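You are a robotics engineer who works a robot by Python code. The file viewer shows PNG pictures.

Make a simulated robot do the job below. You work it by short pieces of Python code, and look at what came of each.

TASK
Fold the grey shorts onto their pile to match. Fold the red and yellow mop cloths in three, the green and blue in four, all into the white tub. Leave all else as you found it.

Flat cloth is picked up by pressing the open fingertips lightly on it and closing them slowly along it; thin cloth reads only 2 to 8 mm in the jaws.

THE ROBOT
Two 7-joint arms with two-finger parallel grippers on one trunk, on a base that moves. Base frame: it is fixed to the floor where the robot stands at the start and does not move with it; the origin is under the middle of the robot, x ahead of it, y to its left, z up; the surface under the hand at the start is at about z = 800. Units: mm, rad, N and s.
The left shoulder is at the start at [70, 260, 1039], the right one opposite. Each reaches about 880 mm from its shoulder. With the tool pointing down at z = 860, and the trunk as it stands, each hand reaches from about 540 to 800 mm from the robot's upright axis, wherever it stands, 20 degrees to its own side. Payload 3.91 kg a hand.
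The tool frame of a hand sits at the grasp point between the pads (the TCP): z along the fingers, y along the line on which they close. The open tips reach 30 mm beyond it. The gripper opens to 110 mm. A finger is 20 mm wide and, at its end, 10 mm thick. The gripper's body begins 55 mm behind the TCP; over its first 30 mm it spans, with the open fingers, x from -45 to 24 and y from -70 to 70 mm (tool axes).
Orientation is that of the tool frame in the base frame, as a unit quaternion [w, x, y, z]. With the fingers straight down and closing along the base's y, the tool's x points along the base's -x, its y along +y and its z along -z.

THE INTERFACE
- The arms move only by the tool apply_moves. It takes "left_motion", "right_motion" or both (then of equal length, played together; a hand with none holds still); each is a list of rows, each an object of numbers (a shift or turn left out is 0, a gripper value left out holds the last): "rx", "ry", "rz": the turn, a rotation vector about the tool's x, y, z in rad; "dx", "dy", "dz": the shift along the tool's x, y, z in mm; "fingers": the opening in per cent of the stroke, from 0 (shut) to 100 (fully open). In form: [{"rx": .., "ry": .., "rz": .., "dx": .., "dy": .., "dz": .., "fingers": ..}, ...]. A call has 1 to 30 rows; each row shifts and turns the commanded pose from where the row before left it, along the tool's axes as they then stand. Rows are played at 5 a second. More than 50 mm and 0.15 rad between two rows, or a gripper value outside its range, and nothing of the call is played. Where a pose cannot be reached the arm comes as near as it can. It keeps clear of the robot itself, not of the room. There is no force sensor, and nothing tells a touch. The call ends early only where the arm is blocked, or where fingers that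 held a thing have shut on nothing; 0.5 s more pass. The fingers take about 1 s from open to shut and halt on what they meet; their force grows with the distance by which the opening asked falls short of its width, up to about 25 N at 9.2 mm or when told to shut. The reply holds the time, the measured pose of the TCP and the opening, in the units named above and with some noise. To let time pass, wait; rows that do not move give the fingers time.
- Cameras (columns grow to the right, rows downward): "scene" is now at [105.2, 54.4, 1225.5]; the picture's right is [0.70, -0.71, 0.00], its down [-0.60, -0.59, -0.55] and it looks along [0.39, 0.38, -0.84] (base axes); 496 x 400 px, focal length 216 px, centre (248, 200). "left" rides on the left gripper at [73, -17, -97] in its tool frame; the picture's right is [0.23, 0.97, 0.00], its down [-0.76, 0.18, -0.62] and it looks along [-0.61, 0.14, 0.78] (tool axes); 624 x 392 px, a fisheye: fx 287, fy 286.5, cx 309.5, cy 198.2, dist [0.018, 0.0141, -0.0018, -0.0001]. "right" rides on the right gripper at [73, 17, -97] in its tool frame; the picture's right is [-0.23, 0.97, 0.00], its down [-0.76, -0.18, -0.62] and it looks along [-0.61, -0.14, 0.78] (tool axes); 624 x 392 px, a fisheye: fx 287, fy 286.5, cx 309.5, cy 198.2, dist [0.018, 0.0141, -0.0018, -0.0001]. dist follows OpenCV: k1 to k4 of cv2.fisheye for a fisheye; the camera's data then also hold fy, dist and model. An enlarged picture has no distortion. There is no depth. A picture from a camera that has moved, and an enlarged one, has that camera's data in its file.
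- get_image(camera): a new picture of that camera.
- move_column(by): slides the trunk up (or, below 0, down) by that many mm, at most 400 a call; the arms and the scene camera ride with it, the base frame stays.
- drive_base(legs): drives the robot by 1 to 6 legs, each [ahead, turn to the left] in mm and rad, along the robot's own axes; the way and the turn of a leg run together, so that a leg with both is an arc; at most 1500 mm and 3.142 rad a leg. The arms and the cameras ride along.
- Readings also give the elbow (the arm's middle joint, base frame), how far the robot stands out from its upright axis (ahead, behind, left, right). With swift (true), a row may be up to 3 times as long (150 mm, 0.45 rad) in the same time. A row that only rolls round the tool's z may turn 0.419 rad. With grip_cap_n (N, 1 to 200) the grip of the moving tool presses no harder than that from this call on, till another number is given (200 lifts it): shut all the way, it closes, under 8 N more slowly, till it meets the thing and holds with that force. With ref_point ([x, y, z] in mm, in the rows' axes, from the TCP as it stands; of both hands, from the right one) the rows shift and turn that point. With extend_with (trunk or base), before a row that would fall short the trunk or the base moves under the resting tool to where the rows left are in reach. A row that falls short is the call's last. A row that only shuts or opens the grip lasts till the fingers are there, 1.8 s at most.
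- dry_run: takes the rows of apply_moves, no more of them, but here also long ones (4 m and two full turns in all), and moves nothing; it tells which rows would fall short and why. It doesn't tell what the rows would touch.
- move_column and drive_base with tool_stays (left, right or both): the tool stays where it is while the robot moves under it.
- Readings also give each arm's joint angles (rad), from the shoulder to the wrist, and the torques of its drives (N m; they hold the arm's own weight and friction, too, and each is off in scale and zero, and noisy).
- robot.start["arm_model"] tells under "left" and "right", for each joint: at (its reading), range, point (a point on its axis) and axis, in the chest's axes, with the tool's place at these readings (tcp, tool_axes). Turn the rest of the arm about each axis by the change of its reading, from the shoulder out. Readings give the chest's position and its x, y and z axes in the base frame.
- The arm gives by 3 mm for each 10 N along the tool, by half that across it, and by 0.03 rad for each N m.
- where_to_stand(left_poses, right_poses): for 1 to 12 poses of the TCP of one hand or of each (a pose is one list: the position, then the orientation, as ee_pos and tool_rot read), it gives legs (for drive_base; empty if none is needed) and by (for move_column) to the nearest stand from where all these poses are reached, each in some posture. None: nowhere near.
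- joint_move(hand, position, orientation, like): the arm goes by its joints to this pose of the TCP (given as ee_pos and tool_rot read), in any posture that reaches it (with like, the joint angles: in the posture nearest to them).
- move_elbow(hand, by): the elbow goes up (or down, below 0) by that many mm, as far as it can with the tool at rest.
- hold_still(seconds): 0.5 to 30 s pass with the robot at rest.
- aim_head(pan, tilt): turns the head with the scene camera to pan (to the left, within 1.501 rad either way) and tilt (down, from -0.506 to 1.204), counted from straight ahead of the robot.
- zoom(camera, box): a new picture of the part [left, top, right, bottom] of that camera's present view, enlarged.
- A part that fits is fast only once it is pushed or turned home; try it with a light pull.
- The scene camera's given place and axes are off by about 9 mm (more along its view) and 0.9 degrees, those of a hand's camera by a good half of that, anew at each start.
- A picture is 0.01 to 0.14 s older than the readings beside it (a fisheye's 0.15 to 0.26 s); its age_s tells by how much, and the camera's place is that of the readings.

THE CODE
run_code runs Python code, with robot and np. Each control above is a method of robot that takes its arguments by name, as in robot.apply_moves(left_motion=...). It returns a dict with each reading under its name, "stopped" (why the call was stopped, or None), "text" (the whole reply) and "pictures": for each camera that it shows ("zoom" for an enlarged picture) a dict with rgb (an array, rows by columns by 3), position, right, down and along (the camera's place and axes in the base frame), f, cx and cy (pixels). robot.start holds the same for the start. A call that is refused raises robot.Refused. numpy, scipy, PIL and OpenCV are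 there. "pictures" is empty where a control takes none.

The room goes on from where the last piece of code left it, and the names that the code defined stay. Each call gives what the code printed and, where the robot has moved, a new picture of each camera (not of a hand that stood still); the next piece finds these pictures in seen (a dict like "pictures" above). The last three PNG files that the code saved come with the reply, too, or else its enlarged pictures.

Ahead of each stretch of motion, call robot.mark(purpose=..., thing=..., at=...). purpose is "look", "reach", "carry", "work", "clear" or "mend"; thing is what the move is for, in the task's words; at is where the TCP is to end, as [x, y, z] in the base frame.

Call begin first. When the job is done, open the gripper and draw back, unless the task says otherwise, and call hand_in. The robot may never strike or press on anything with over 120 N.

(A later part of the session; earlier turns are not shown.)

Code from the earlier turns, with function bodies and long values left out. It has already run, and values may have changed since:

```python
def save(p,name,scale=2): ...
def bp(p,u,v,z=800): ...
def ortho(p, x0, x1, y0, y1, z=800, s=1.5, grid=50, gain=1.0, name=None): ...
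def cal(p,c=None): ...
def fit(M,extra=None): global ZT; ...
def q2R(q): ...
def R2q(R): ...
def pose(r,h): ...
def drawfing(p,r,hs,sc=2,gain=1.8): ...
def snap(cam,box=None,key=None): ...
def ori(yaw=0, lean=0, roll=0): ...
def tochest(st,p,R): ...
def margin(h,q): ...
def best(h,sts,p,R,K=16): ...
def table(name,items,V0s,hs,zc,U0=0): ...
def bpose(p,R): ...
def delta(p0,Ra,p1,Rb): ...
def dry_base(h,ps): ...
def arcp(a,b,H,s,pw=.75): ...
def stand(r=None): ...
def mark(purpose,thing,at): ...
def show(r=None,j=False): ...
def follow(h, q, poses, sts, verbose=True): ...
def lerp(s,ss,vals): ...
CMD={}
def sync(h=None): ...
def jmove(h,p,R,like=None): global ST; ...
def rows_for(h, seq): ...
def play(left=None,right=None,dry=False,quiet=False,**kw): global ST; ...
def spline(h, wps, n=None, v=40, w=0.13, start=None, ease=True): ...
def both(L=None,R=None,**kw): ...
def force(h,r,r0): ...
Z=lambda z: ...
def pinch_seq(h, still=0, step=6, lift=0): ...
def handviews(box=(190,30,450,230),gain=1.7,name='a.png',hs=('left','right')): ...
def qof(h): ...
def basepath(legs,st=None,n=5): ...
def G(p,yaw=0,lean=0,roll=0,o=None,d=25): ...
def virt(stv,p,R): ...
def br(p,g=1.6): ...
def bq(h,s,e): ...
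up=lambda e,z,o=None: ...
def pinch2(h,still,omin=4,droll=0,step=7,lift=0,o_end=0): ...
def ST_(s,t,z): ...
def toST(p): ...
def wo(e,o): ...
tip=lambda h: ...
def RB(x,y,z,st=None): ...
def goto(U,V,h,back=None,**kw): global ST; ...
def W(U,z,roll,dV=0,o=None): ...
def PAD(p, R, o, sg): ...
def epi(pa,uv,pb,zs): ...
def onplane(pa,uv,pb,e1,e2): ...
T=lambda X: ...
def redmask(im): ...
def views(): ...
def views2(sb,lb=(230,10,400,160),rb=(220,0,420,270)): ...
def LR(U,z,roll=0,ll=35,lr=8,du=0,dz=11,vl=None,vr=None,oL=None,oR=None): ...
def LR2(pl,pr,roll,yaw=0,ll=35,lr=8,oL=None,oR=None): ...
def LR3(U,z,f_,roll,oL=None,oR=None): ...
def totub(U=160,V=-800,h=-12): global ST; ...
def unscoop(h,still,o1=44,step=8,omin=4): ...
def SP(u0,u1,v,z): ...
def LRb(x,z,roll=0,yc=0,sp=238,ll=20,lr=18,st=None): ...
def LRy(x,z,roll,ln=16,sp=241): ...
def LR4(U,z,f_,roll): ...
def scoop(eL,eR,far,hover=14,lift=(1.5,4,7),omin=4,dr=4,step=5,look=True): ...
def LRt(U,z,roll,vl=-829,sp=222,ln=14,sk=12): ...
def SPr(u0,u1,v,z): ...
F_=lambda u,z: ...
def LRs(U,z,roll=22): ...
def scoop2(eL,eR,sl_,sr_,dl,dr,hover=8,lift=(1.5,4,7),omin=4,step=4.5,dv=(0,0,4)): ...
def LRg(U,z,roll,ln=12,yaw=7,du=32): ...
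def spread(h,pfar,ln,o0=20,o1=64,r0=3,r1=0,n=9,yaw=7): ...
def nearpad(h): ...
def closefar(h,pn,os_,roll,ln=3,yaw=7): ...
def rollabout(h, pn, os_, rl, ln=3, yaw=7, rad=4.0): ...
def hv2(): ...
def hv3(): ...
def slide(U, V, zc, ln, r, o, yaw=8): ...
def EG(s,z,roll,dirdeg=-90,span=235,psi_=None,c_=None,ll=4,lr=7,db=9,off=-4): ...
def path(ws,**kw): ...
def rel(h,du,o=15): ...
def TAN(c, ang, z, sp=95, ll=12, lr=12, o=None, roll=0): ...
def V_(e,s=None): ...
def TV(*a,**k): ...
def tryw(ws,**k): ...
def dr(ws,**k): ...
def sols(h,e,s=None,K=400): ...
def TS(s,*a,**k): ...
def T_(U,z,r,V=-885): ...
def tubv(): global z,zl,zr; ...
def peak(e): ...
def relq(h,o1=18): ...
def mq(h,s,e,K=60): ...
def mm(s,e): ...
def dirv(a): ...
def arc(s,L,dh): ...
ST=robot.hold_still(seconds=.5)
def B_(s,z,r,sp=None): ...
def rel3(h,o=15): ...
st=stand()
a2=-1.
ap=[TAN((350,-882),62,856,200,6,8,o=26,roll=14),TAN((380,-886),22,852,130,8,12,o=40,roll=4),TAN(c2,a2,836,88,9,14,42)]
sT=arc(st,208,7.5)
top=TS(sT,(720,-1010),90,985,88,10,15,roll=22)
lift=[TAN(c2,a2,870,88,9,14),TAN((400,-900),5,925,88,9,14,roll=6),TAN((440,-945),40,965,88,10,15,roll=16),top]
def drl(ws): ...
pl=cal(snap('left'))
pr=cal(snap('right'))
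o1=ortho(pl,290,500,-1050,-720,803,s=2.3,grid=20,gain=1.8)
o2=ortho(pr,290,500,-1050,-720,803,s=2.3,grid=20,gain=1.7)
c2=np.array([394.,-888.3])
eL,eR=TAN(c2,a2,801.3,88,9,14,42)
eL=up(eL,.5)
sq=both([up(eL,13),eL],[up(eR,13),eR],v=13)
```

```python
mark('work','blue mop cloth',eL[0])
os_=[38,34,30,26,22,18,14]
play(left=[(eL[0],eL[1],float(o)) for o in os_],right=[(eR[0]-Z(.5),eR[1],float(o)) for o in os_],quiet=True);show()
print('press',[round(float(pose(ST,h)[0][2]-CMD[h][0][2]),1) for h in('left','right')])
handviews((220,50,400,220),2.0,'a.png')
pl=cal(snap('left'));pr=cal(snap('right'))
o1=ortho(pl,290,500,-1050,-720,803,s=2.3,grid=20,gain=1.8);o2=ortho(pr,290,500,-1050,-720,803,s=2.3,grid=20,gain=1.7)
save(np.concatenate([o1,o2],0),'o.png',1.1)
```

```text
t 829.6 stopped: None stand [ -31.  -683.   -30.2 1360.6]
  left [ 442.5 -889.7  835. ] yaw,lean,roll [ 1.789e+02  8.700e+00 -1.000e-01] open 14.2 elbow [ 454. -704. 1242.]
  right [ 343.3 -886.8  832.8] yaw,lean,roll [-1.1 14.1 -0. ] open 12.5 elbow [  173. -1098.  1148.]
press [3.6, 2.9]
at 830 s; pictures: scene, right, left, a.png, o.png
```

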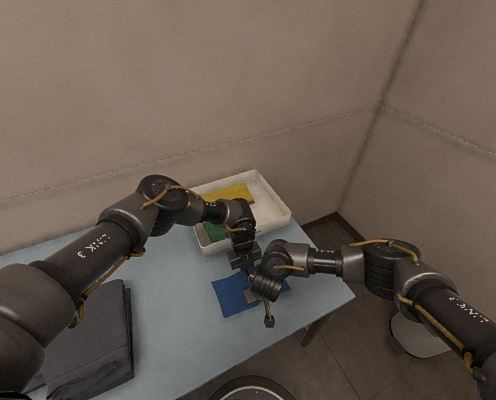

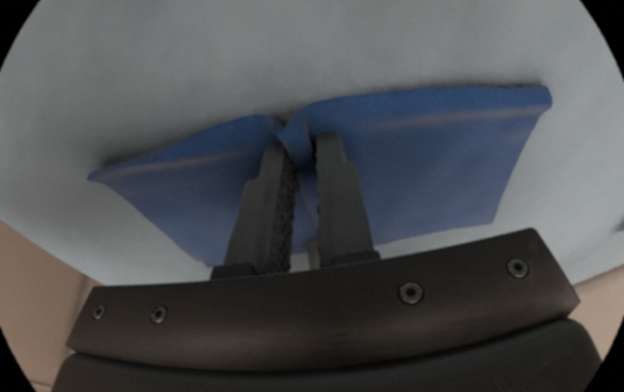

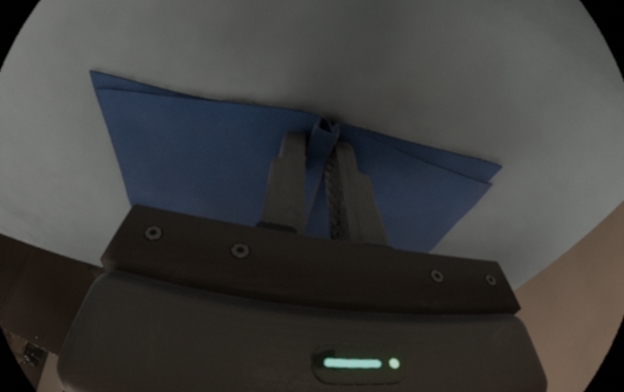

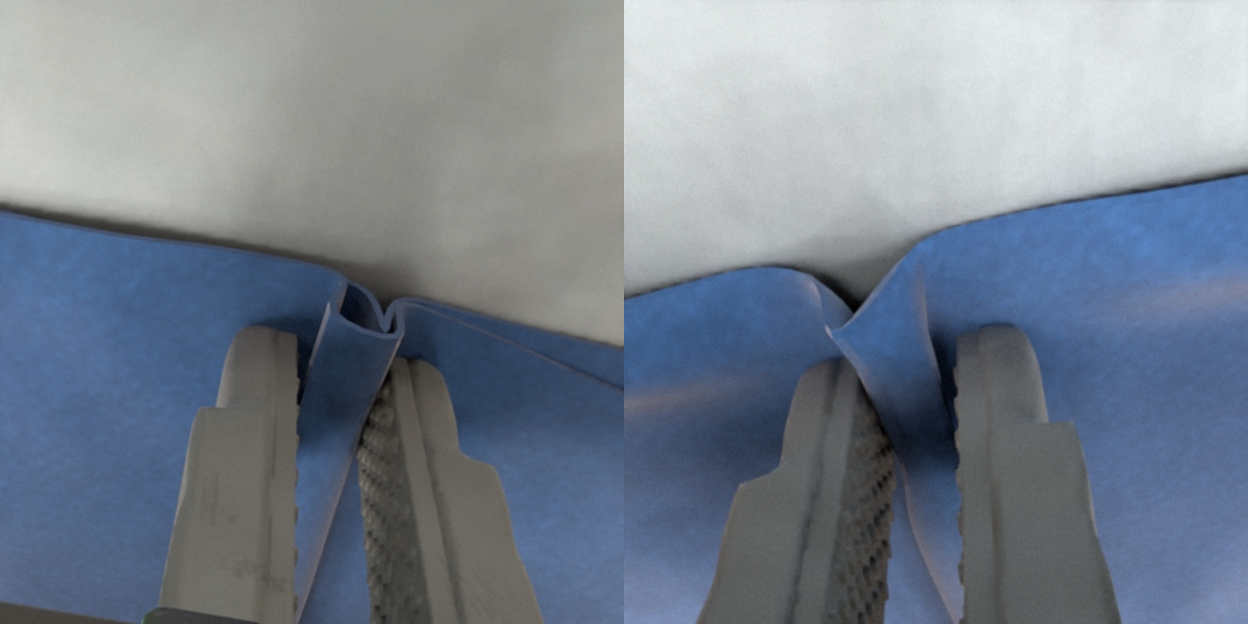

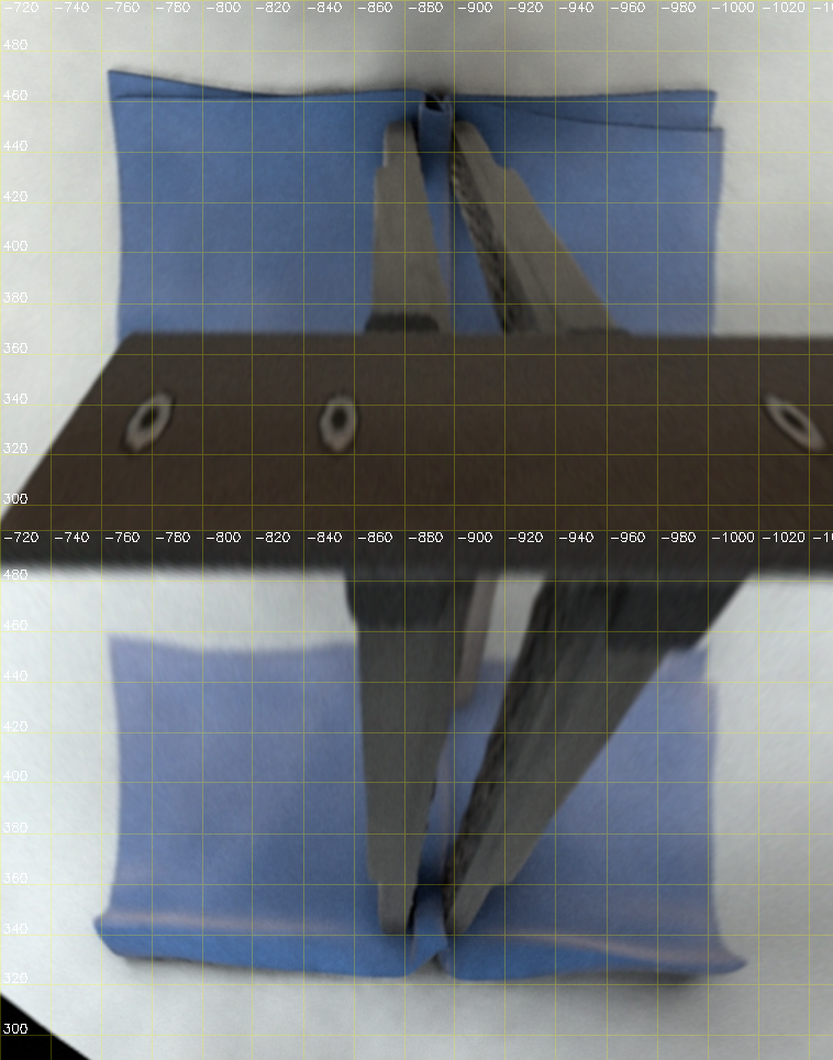

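```python
cl_=[(10,0),(6,.5),(2,1.5),(0,2),(0,2.5)]
play(left=[up(eL,dz*1.2,float(o)) for o,dz in cl_],right=[up(eR,dz-.5,float(o)) for o,dz in cl_],quiet=True);show()
i0=np.concatenate([br(snap(h,(230,60,390,220)),2.0) for h in('left','right')],1)
if min(ST['left_opening'],ST['right_opening'])>3:
    w=[TAN(c2,a2,z_,88,9,14) for z_ in(815,870)]
    play(**path(w,v=14),quiet=True);show(j=True)
i1=np.concatenate([br(snap(h,(170,20,450,240)),2.0) for h in('left','right')],1);save(np.concatenate([i0,i1],0),'a.png',.9)
```

```text
t 831.6 stopped: None stand [ -30.  -683.8  -30.2 1360.4]
  left [ 442.7 -888.5  835.6] yaw,lean,roll [1.789e+02 9.100e+00 1.000e-01] open 8.9 elbow [ 457. -701. 1243.]
  right [ 343.  -887.2  833.3] yaw,lean,roll [-1.  14.   0.1] open 8.4 elbow [  173. -1099.  1148.]
t 833.4 stopped: None stand [ -29.7 -683.8  -30.2 1360.3]
  left [ 442.5 -888.9  900.4] yaw,lean,roll [1.789e+02 9.100e+00 1.000e-01] open 8.9 elbow [ 480. -688. 1290.]
     q [1.428, 0.051, -2.119, 1.262, -0.965, 0.18, 0.201] tau [24.11, -0.41, 7.07, -0.77, 0.04, 0.0, -0.03]
  right [ 342.7 -886.6  899.4] yaw,lean,roll [-1.  13.9 -0.1] open 8.4 elbow [  203. -1107.  1200.]
     q [1.148, 0.049, -1.747, 1.66, -1.279, -0.653, 2.604] tau [19.74, -3.86, 6.08, 3.42, 0.17, -0.01, -0.14]
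at 834 s; pictures: scene, right, left, a.png
```

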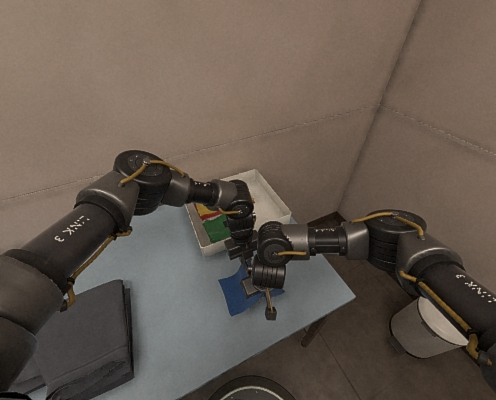

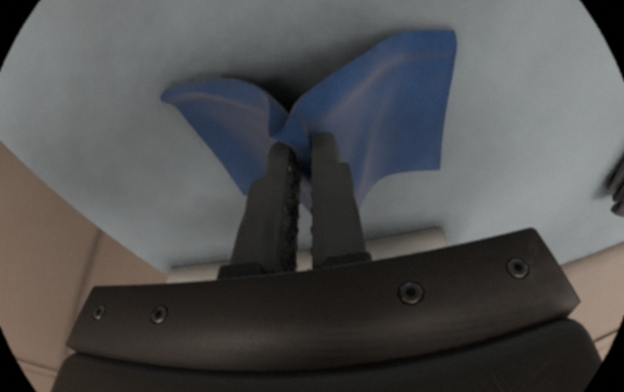

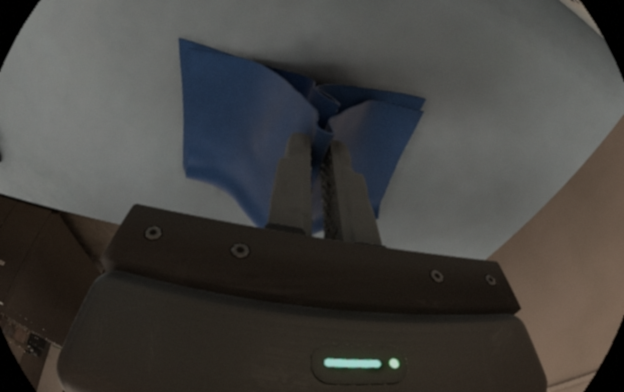

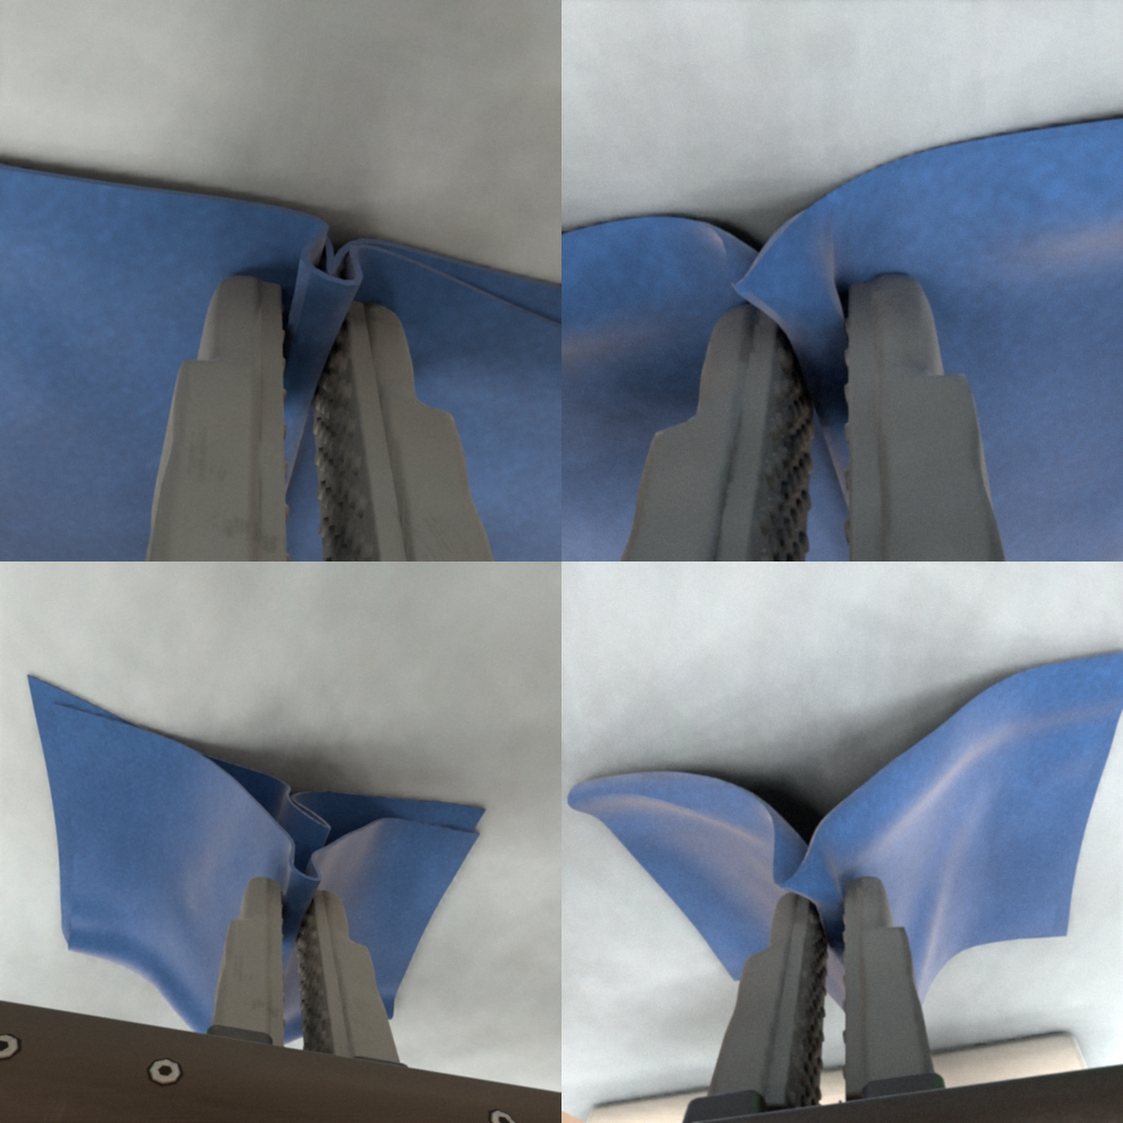

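```python
zl=snap('left',(265,65,375,175),key='zl');zr=snap('right',(240,70,350,180),key='zr')
save(np.concatenate([br(zl,2.2),br(zr,2.0)],1),'a.png',1.2)
z=snap('scene',(200,225,300,325));save(br(z,1.6),'b.png',1.3)
print(ST['text'][:900])
```

```text
clock: 833.4
left_ee_pos: [674.6, -728.6, 900.4]
left_tool_rot: [0.011, 0.988, 0.132, -0.079]
left_opening: 8.9
left_joint angles: [1.428, 0.051, -2.119, 1.262, -0.965, 0.18, 0.201]
left_joint torques: [24.11, -0.41, 7.07, -0.77, 0.04, 0.0, -0.03]
left_elbow: [654.0, -525.0, 1290.0]
right_ee_pos: [578.2, -754.5, 899.4]
right_tool_rot: [0.12, -0.133, 0.984, 0.015]
right_opening: 8.4
right_joint angles: [1.148, 0.049, -1.747, 1.66, -1.279, -0.653, 2.604]
right_joint torques: [19.74, -3.86, 6.08, 3.42, 0.17, -0.01, -0.14]
right_elbow: [506.0, -1005.0, 1200.0]
left joints allow a turn about the tool's z of: [3.491, -3.142]
right joints allow a turn about the tool's z of: [0.349, -5.934]
trunk travel left (down, up): [-870.0, 70.0]
robot x, y, heading: [166.0, -660.5, -0.246]
stands out: [610.0, 280.0, 330.0, 320.0]
chest position: [163.8, -664.6, 1360.3]
chest axes: [[0.9708, -0.2397, -0.000
at 834 s; pictures: a.png, b.png
```

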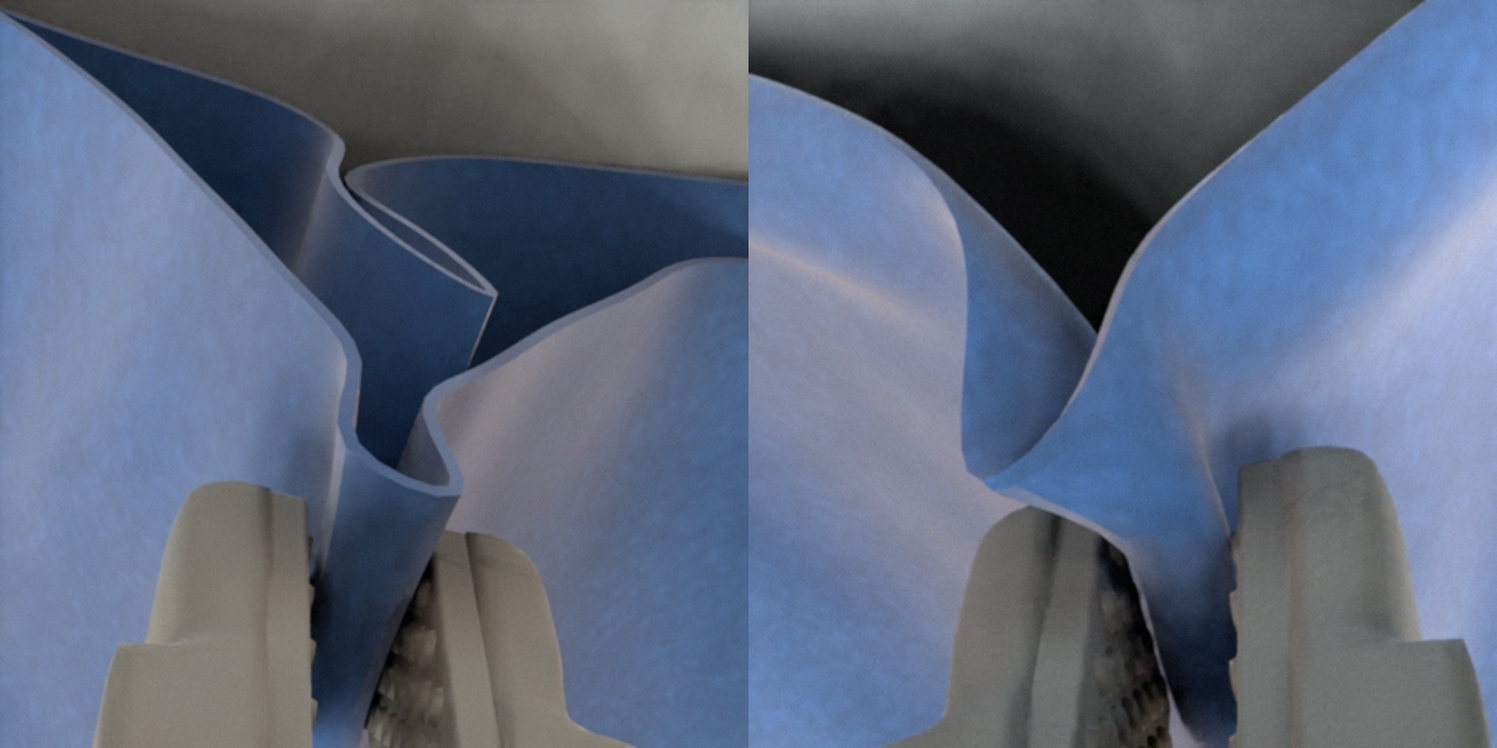

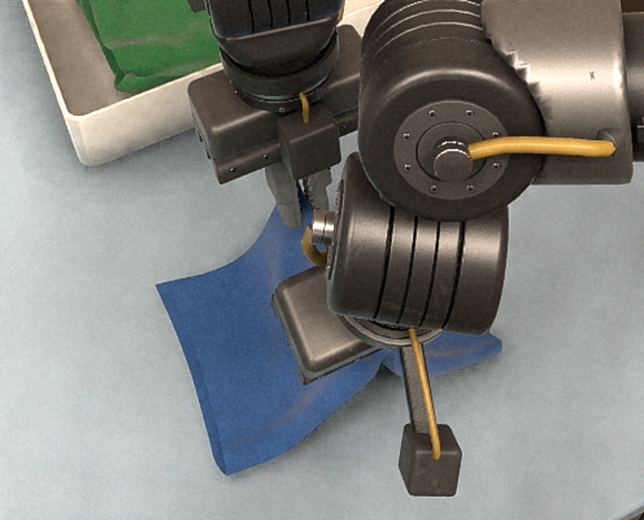

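```python
cl=cal(zl)
def onU(c,x,y,U):
    a=bp(c,x,y,800);b=bp(c,x,y,900);t=(U-a[0])/(b[0]-a[0]);return np.round(a+t*(b-a),1)
for nm,(x,y) in dict(fin=(495,293),finbaseL=(335,160),finbaseR=(350,178),m1=(345,440),m2=(458,492),wallL=(355,360),wallR=(428,400)).items():
    print(nm,[onU(cl,x/1.2,y/1.2,U) for U in(458,464)])
```

```text
fin [array([ 458. , -899.9,  840.1]), array([ 464. , -897.5,  852.1])]
finbaseL [array([ 458. , -884.5,  820.8]), array([ 464. , -883.4,  834.3])]
finbaseR [array([ 458. , -886.1,  823.9]), array([ 464. , -884.8,  837.2])]
m1 [array([ 458. , -886.4,  869.3]), array([ 464. , -885.1,  878.9])]
m2 [array([ 458. , -895.5,  873.1]), array([ 464. , -893.5,  882.5])]
wallL [array([ 458., -887.,  857.]), array([ 464. , -885.7,  867.6])]
wallR [array([ 458. , -893.3,  860.7]), array([ 464. , -891.4,  871.1])]
at 834 s; pictures: none, as the robot has not moved
```

```python
mark('mend','blue mop cloth',eL[0])
l1,r1=TAN(c2,a2,838,88,9,14)
l1=(l1[0]+[0,-4,0],l1[1],None);r1=(r1[0]+[0,-1,0],r1[1],None)
l2,r2=TAN(c2,a2,822,88,9,14)
l2=(l2[0]+[0,-2,0],l2[1],None)
play(**path([(l1,r1),(l2,r2)],v=10),quiet=True);show()
zl=snap('left',(235,45,405,215),key='zl');zr=snap('right',(210,50,380,220),key='zr')
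save(np.concatenate([br(zl,2.2),br(zr,2.0)],1),'a.png',1.2)
```

```text
t 835.7 stopped: None stand [ -29.8 -684.   -30.2 1360.3]
  left [ 442.6 -890.8  851.7] yaw,lean,roll [1.789e+02 9.100e+00 1.000e-01] open 8.9 elbow [ 462. -698. 1253.]
  right [ 342.8 -886.8  851.7] yaw,lean,roll [-1.  13.9 -0.3] open 8.4 elbow [  189. -1100.  1171.]
at 836 s; pictures: scene, right, left, a.png
```

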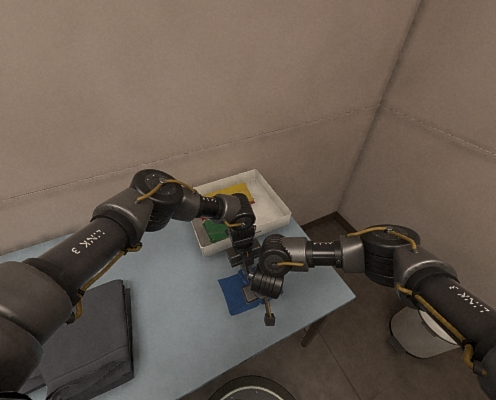

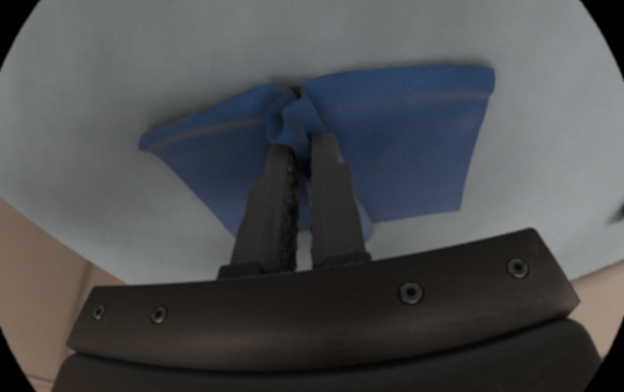

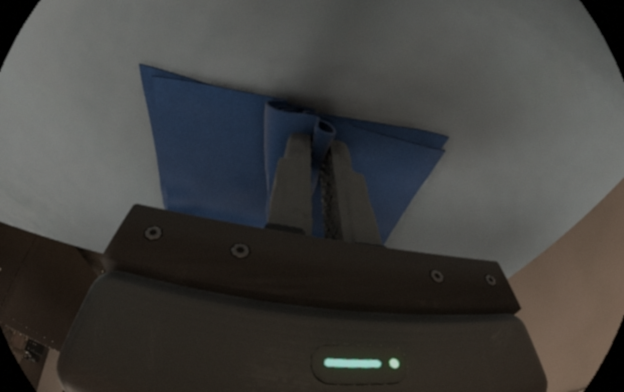

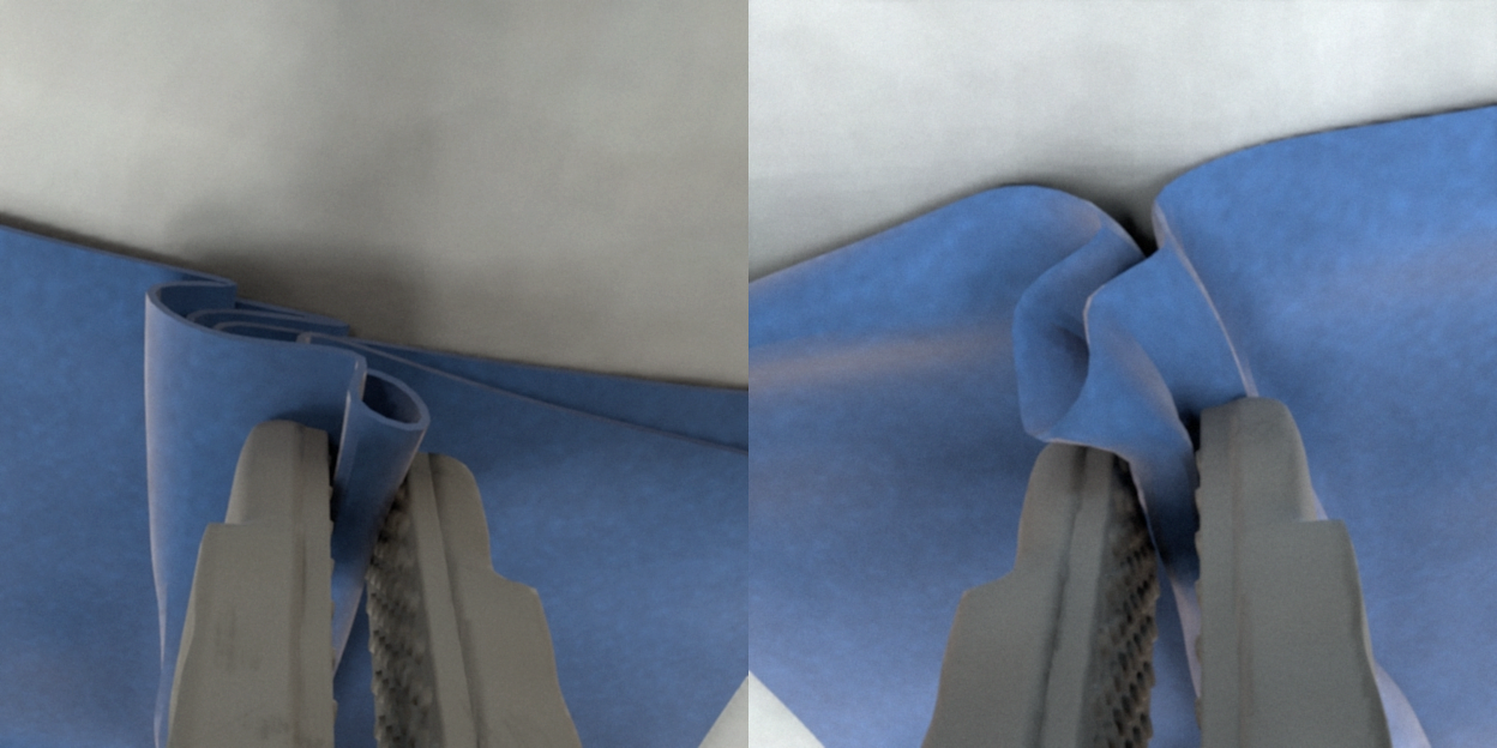

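```python
cl=cal(zl)
for nm,(x,y) in dict(bend=(150,295),inner=(233,283),under=(347,328),base=(360,358),m2=(428,420)).items():
    print(nm,[onU(cl,x/1.2,y/1.2,U) for U in(456,462)])
w=[TAN((394,-889),a2,823,88,9,14,14),TAN((394,-887),a2,832,88,9,14,22),TAN((394,-880),a2,838,88,9,14,48)]
play(left=[x[0] for x in w],right=[x[1] for x in w],quiet=True);show()
def pv(U0=290,U1=500,V0=-1050,V1=-720):
    global zl,zr,pl,pr
    zl=snap('left',(215,35,425,225),key='zl');zr=snap('right',(200,40,410,230),key='zr')
    save(np.concatenate([br(zl,2.2),br(zr,2.0)],1),'a.png',1.2)
    pl=cal(snap('left'));pr=cal(snap('right'))
    o1=ortho(pl,U0,U1,V0,V1,803,s=2.3,grid=20,gain=1.8);o2=ortho(pr,U0,U1,V0,V1,803,s=2.3,grid=20,gain=1.7)
    save(np.concatenate([o1,o2],0),'o.png',1.1)
pv()
```

```text
bend [array([ 456. , -861.1,  803.7]), array([ 462. , -862. ,  814.4])]
inner [array([ 456. , -871.5,  795.7]), array([ 462. , -871.5,  807. ])]
under [array([ 456. , -887.8,  801. ]), array([ 462. , -886.6,  811.9])]
base [array([ 456. , -889.7,  808. ]), array([ 462. , -888.4,  818.3])]
m2 [array([ 456. , -898.8,  819.2]), array([ 462. , -896.7,  828.7])]
t 836.7 stopped: None stand [ -29.6 -683.4  -30.2 1360.3]
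  left [ 443.  -880.3  868.3] yaw,lean,roll [178.9   9.2   0.2] open 47.5 elbow [ 475. -685. 1266.]
  right [ 342.6 -878.5  868.3] yaw,lean,roll [-1.  13.9 -0.3] open 47.5 elbow [  196. -1096.  1178.]
at 837 s; pictures: scene, right, left, a.png, o.png
```

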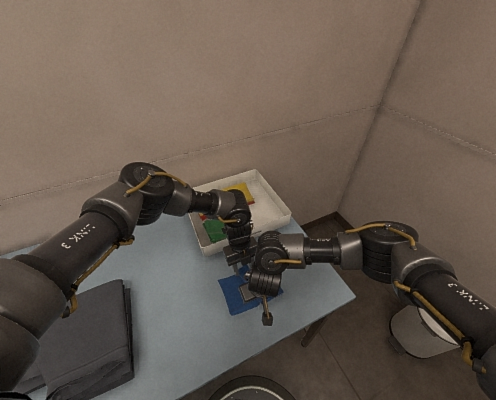

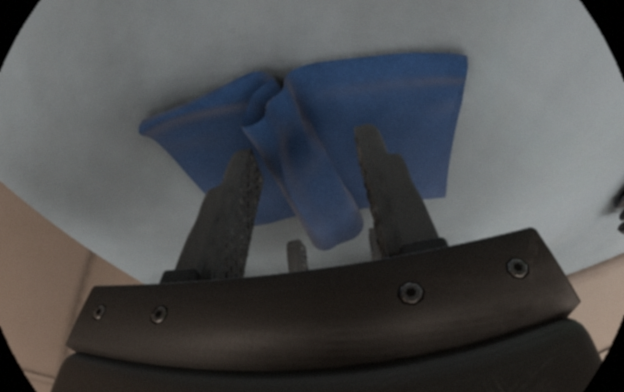

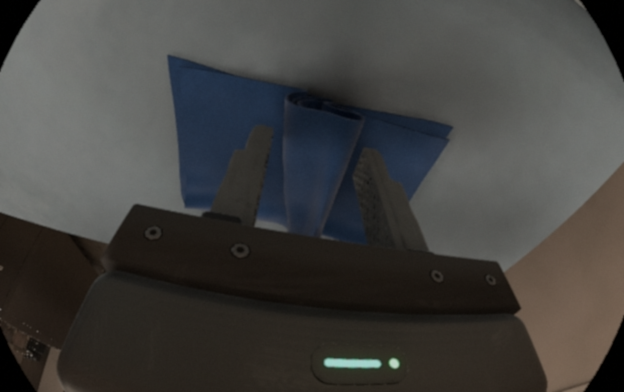

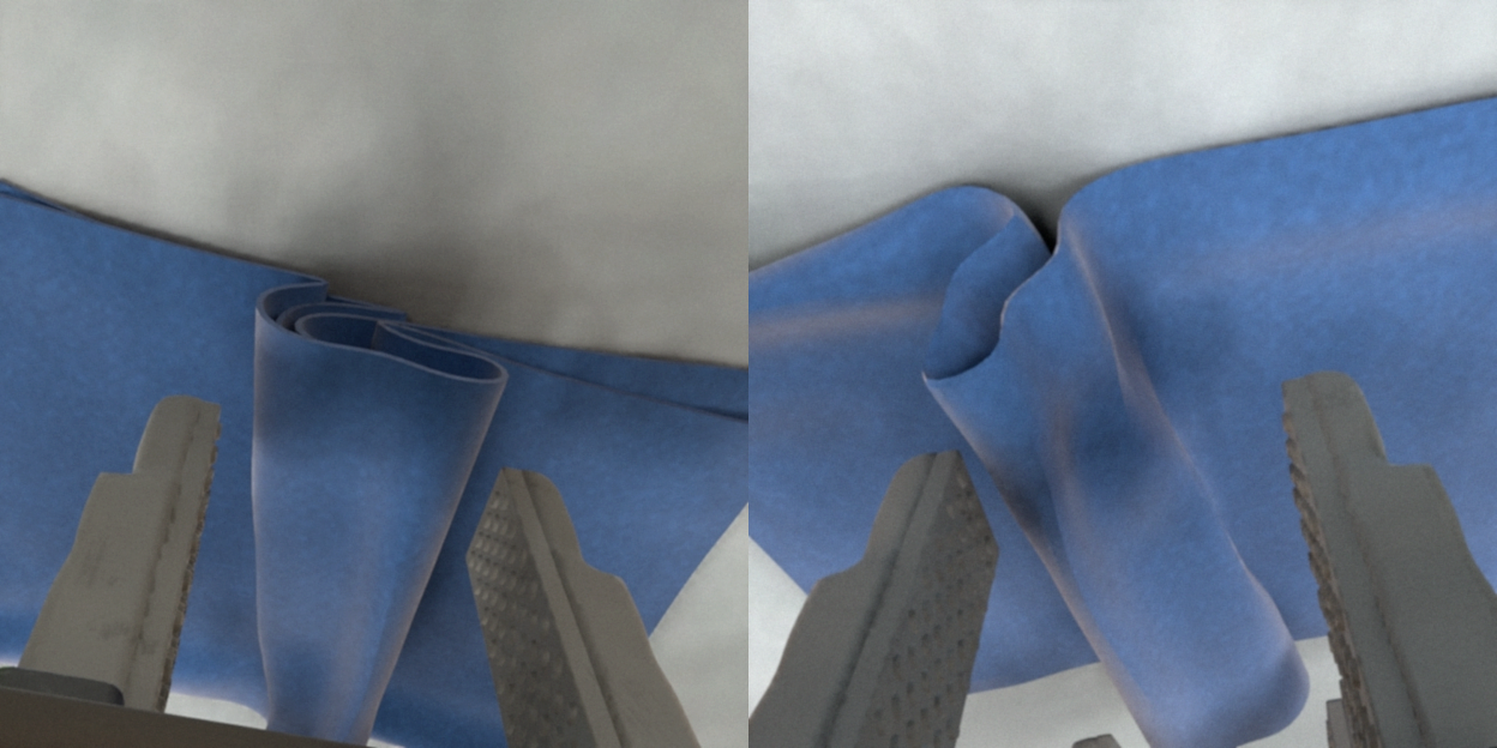

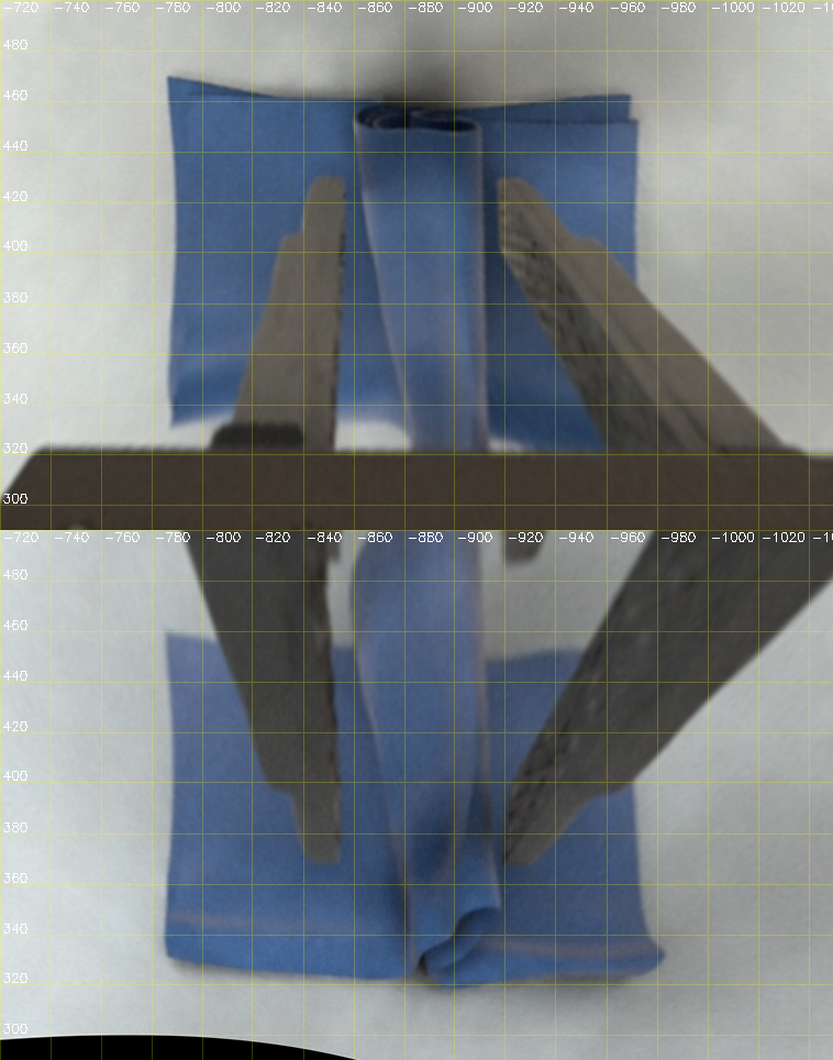

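```python
show()
c3=np.array([394.,-886.])
gL,gR=TAN(c3,a2,801.6,88,9,14,55);gL=up(gL,.8);gR=up(gR,-.5)
sq=both([up(gL,24),up(gL,10),gL],[up(gR,24),up(gR,10),gR],v=13)
if play(**sq,dry=True):
    play(**sq,quiet=True);print('press',[round(float(pose(ST,h)[0][2]-CMD[h][0][2]),1) for h in('left','right')])
    handviews((200,40,430,230),2.0,'b.png')
```

```text
t 836.7 stopped: None stand [ -29.6 -683.4  -30.2 1360.3]
  left [ 443.  -880.3  868.3] yaw,lean,roll [178.9   9.2   0.2] open 47.5 elbow [ 475. -685. 1266.]
  right [ 342.6 -878.5  868.3] yaw,lean,roll [-1.  13.9 -0.3] open 47.5 elbow [  196. -1096.  1178.]
dry: every row is in reach
press [3.5, 2.8]
at 838 s; pictures: scene, right, left, b.png
```

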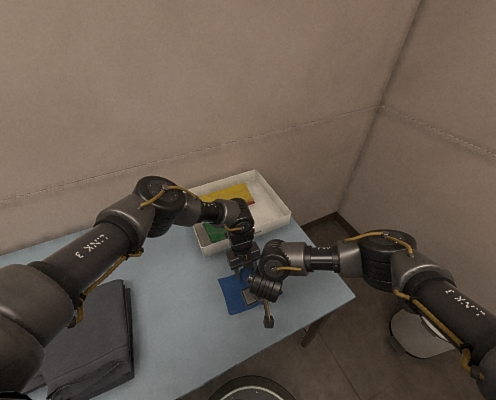

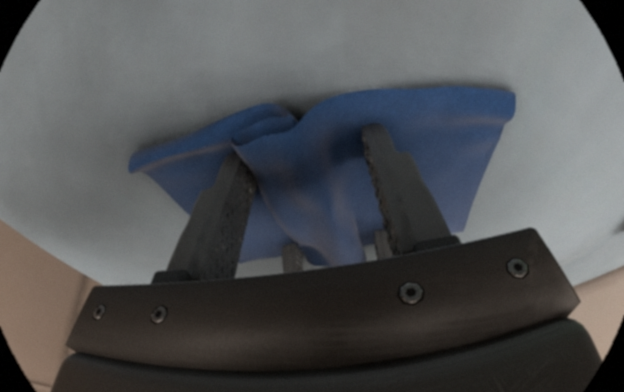

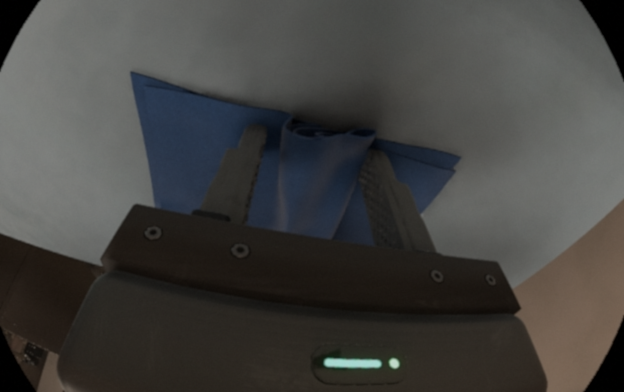

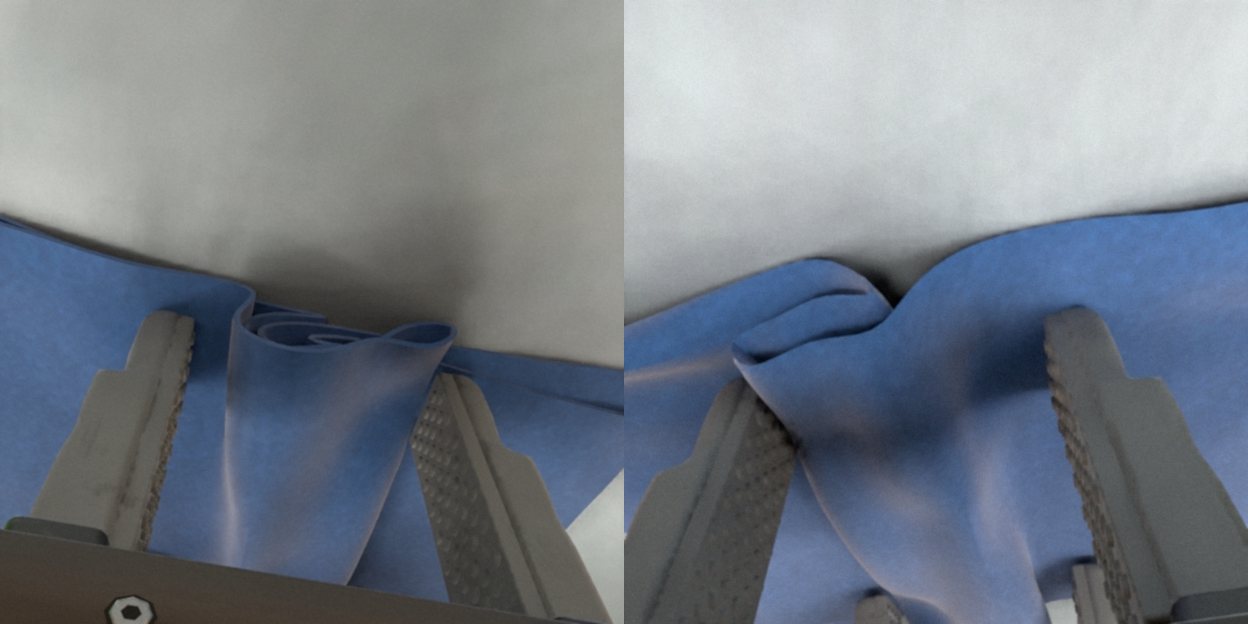

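```python
os_=[62,70,78,86,93,100]
play(left=[(gL[0],gL[1],float(o)) for o in os_],right=[(gR[0],gR[1],float(o)) for o in os_],quiet=True);show()
pv()
```

```text
t 845.4 stopped: None stand [ -30.9 -683.3  -30.2 1360.9]
  left [ 442.6 -887.2  835.1] yaw,lean,roll [179.    8.7   0.2] open 99.6 elbow [ 458. -699. 1240.]
  right [ 342.6 -884.6  833. ] yaw,lean,roll [-0.9 14.4 -0.1] open 99.4 elbow [  184. -1096.  1162.]
at 845 s; pictures: scene, right, left, a.png, o.png
```

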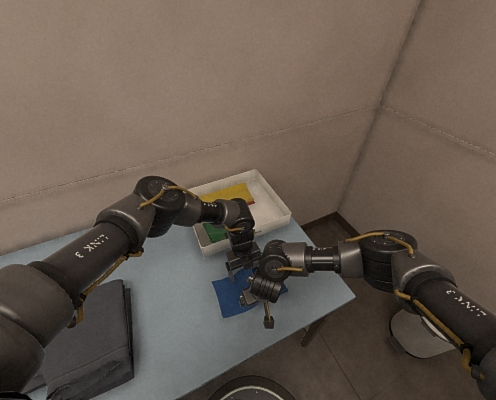

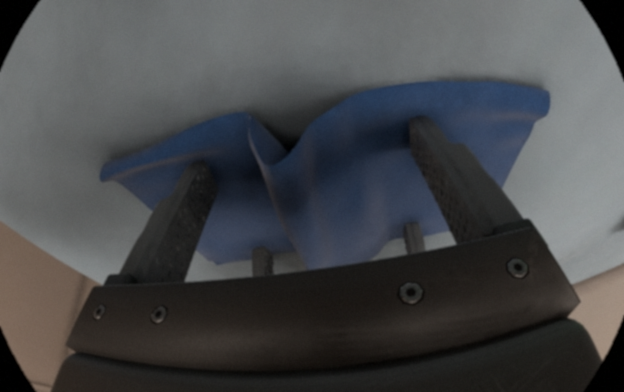

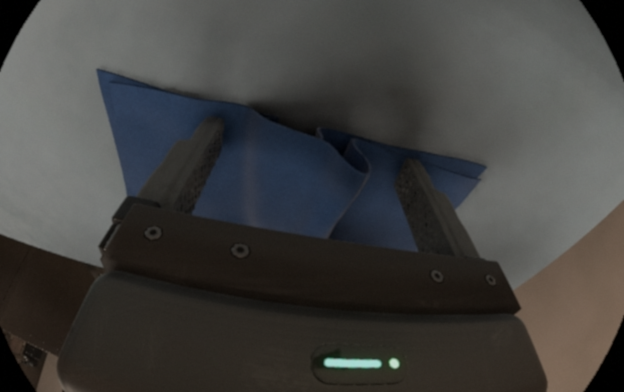

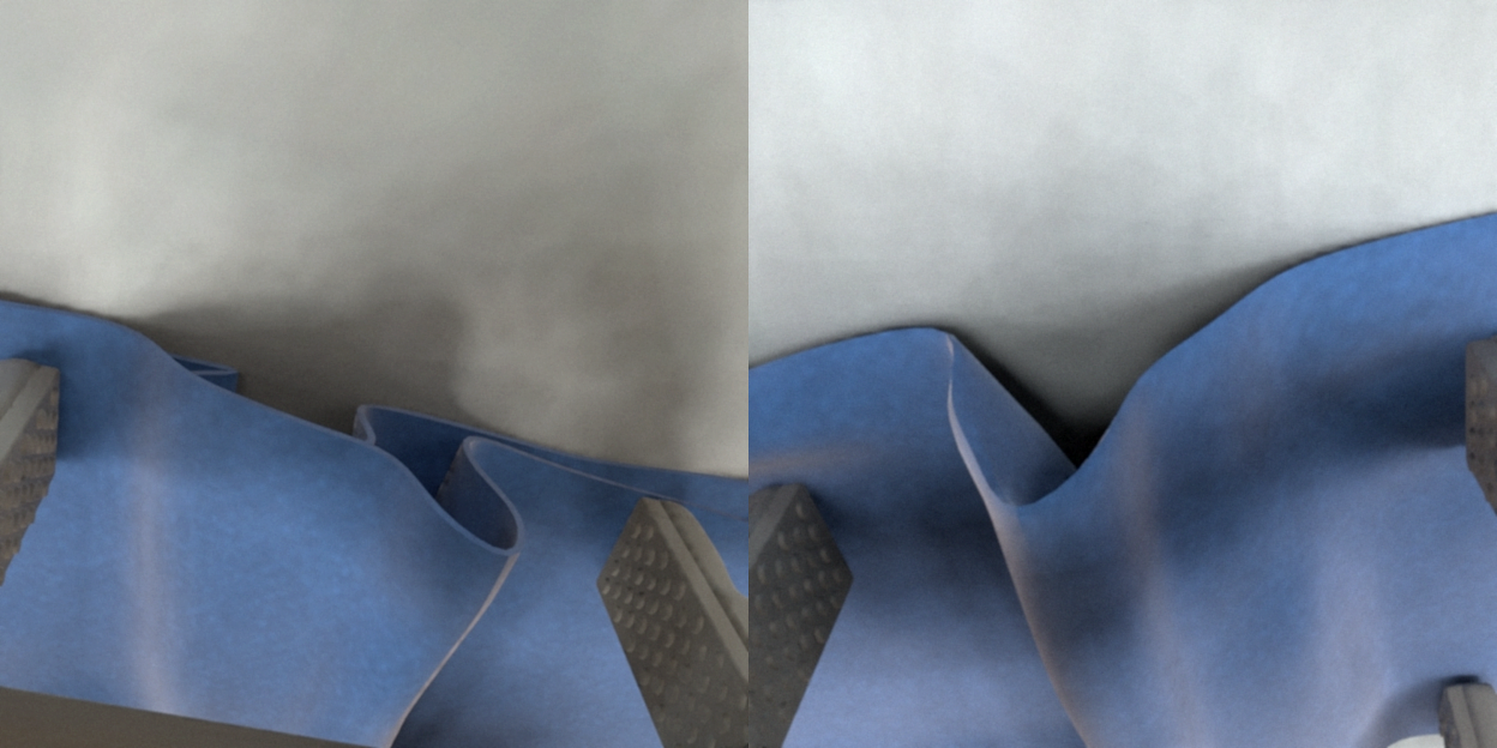

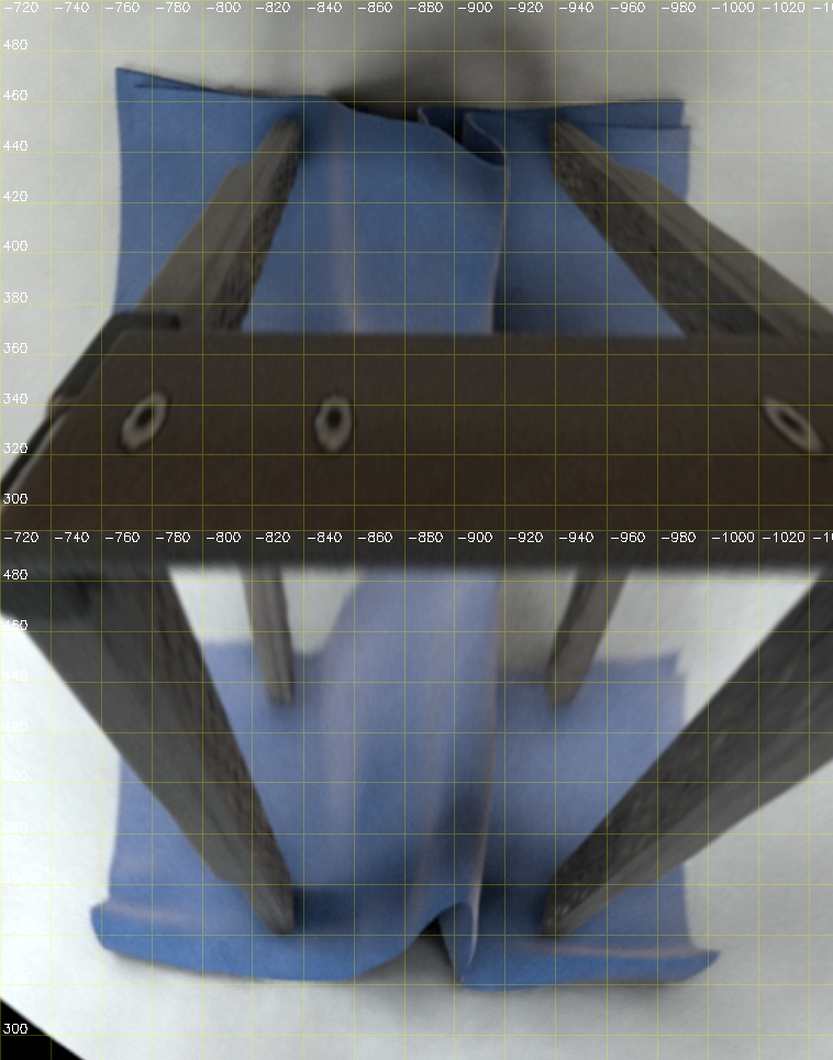

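```python
c4=np.array([394.,-883.])
hL,hR=TAN(c4,a2,801.6,88,9,14,63);hL=up(hL,.8);hR=up(hR,-.5)
sl=[up(gL,9,100.),up(gL,19,100.),up(hL,21,80.),up(hL,21,63.),up(hL,19,63.),up(hL,10,63.),up(hL,3,63.),hL]
sr=[up(gR,9,100.),up(gR,19,100.),up(hR,21,80.),up(hR,21,63.),up(hR,19,63.),up(hR,10,63.),up(hR,3,63.),hR]
if play(left=sl,right=sr,dry=True):
    play(left=sl,right=sr,quiet=True);print('press',[round(float(pose(ST,h)[0][2]-CMD[h][0][2]),1) for h in('left','right')])
    handviews((200,40,430,230),2.0,'b.png')
    os_=[72,81,90,100]
    play(left=[(hL[0],hL[1],float(o)) for o in os_],right=[(hR[0],hR[1],float(o)) for o in os_],quiet=True);show()
    pv()
```

```text
dry: every row is in reach
press [3.3, 2.8]
t 849.3 stopped: None stand [ -31.  -683.5  -30.2 1360.5]
  left [ 442.6 -884.1  835. ] yaw,lean,roll [1.79e+02 8.60e+00 1.00e-01] open 100.1 elbow [ 459. -697. 1243.]
  right [ 342.2 -881.5  832.9] yaw,lean,roll [-0.9 14.3 -0.1] open 99.8 elbow [  184. -1094.  1159.]
at 849 s; pictures: scene, b.png, a.png, o.png
```

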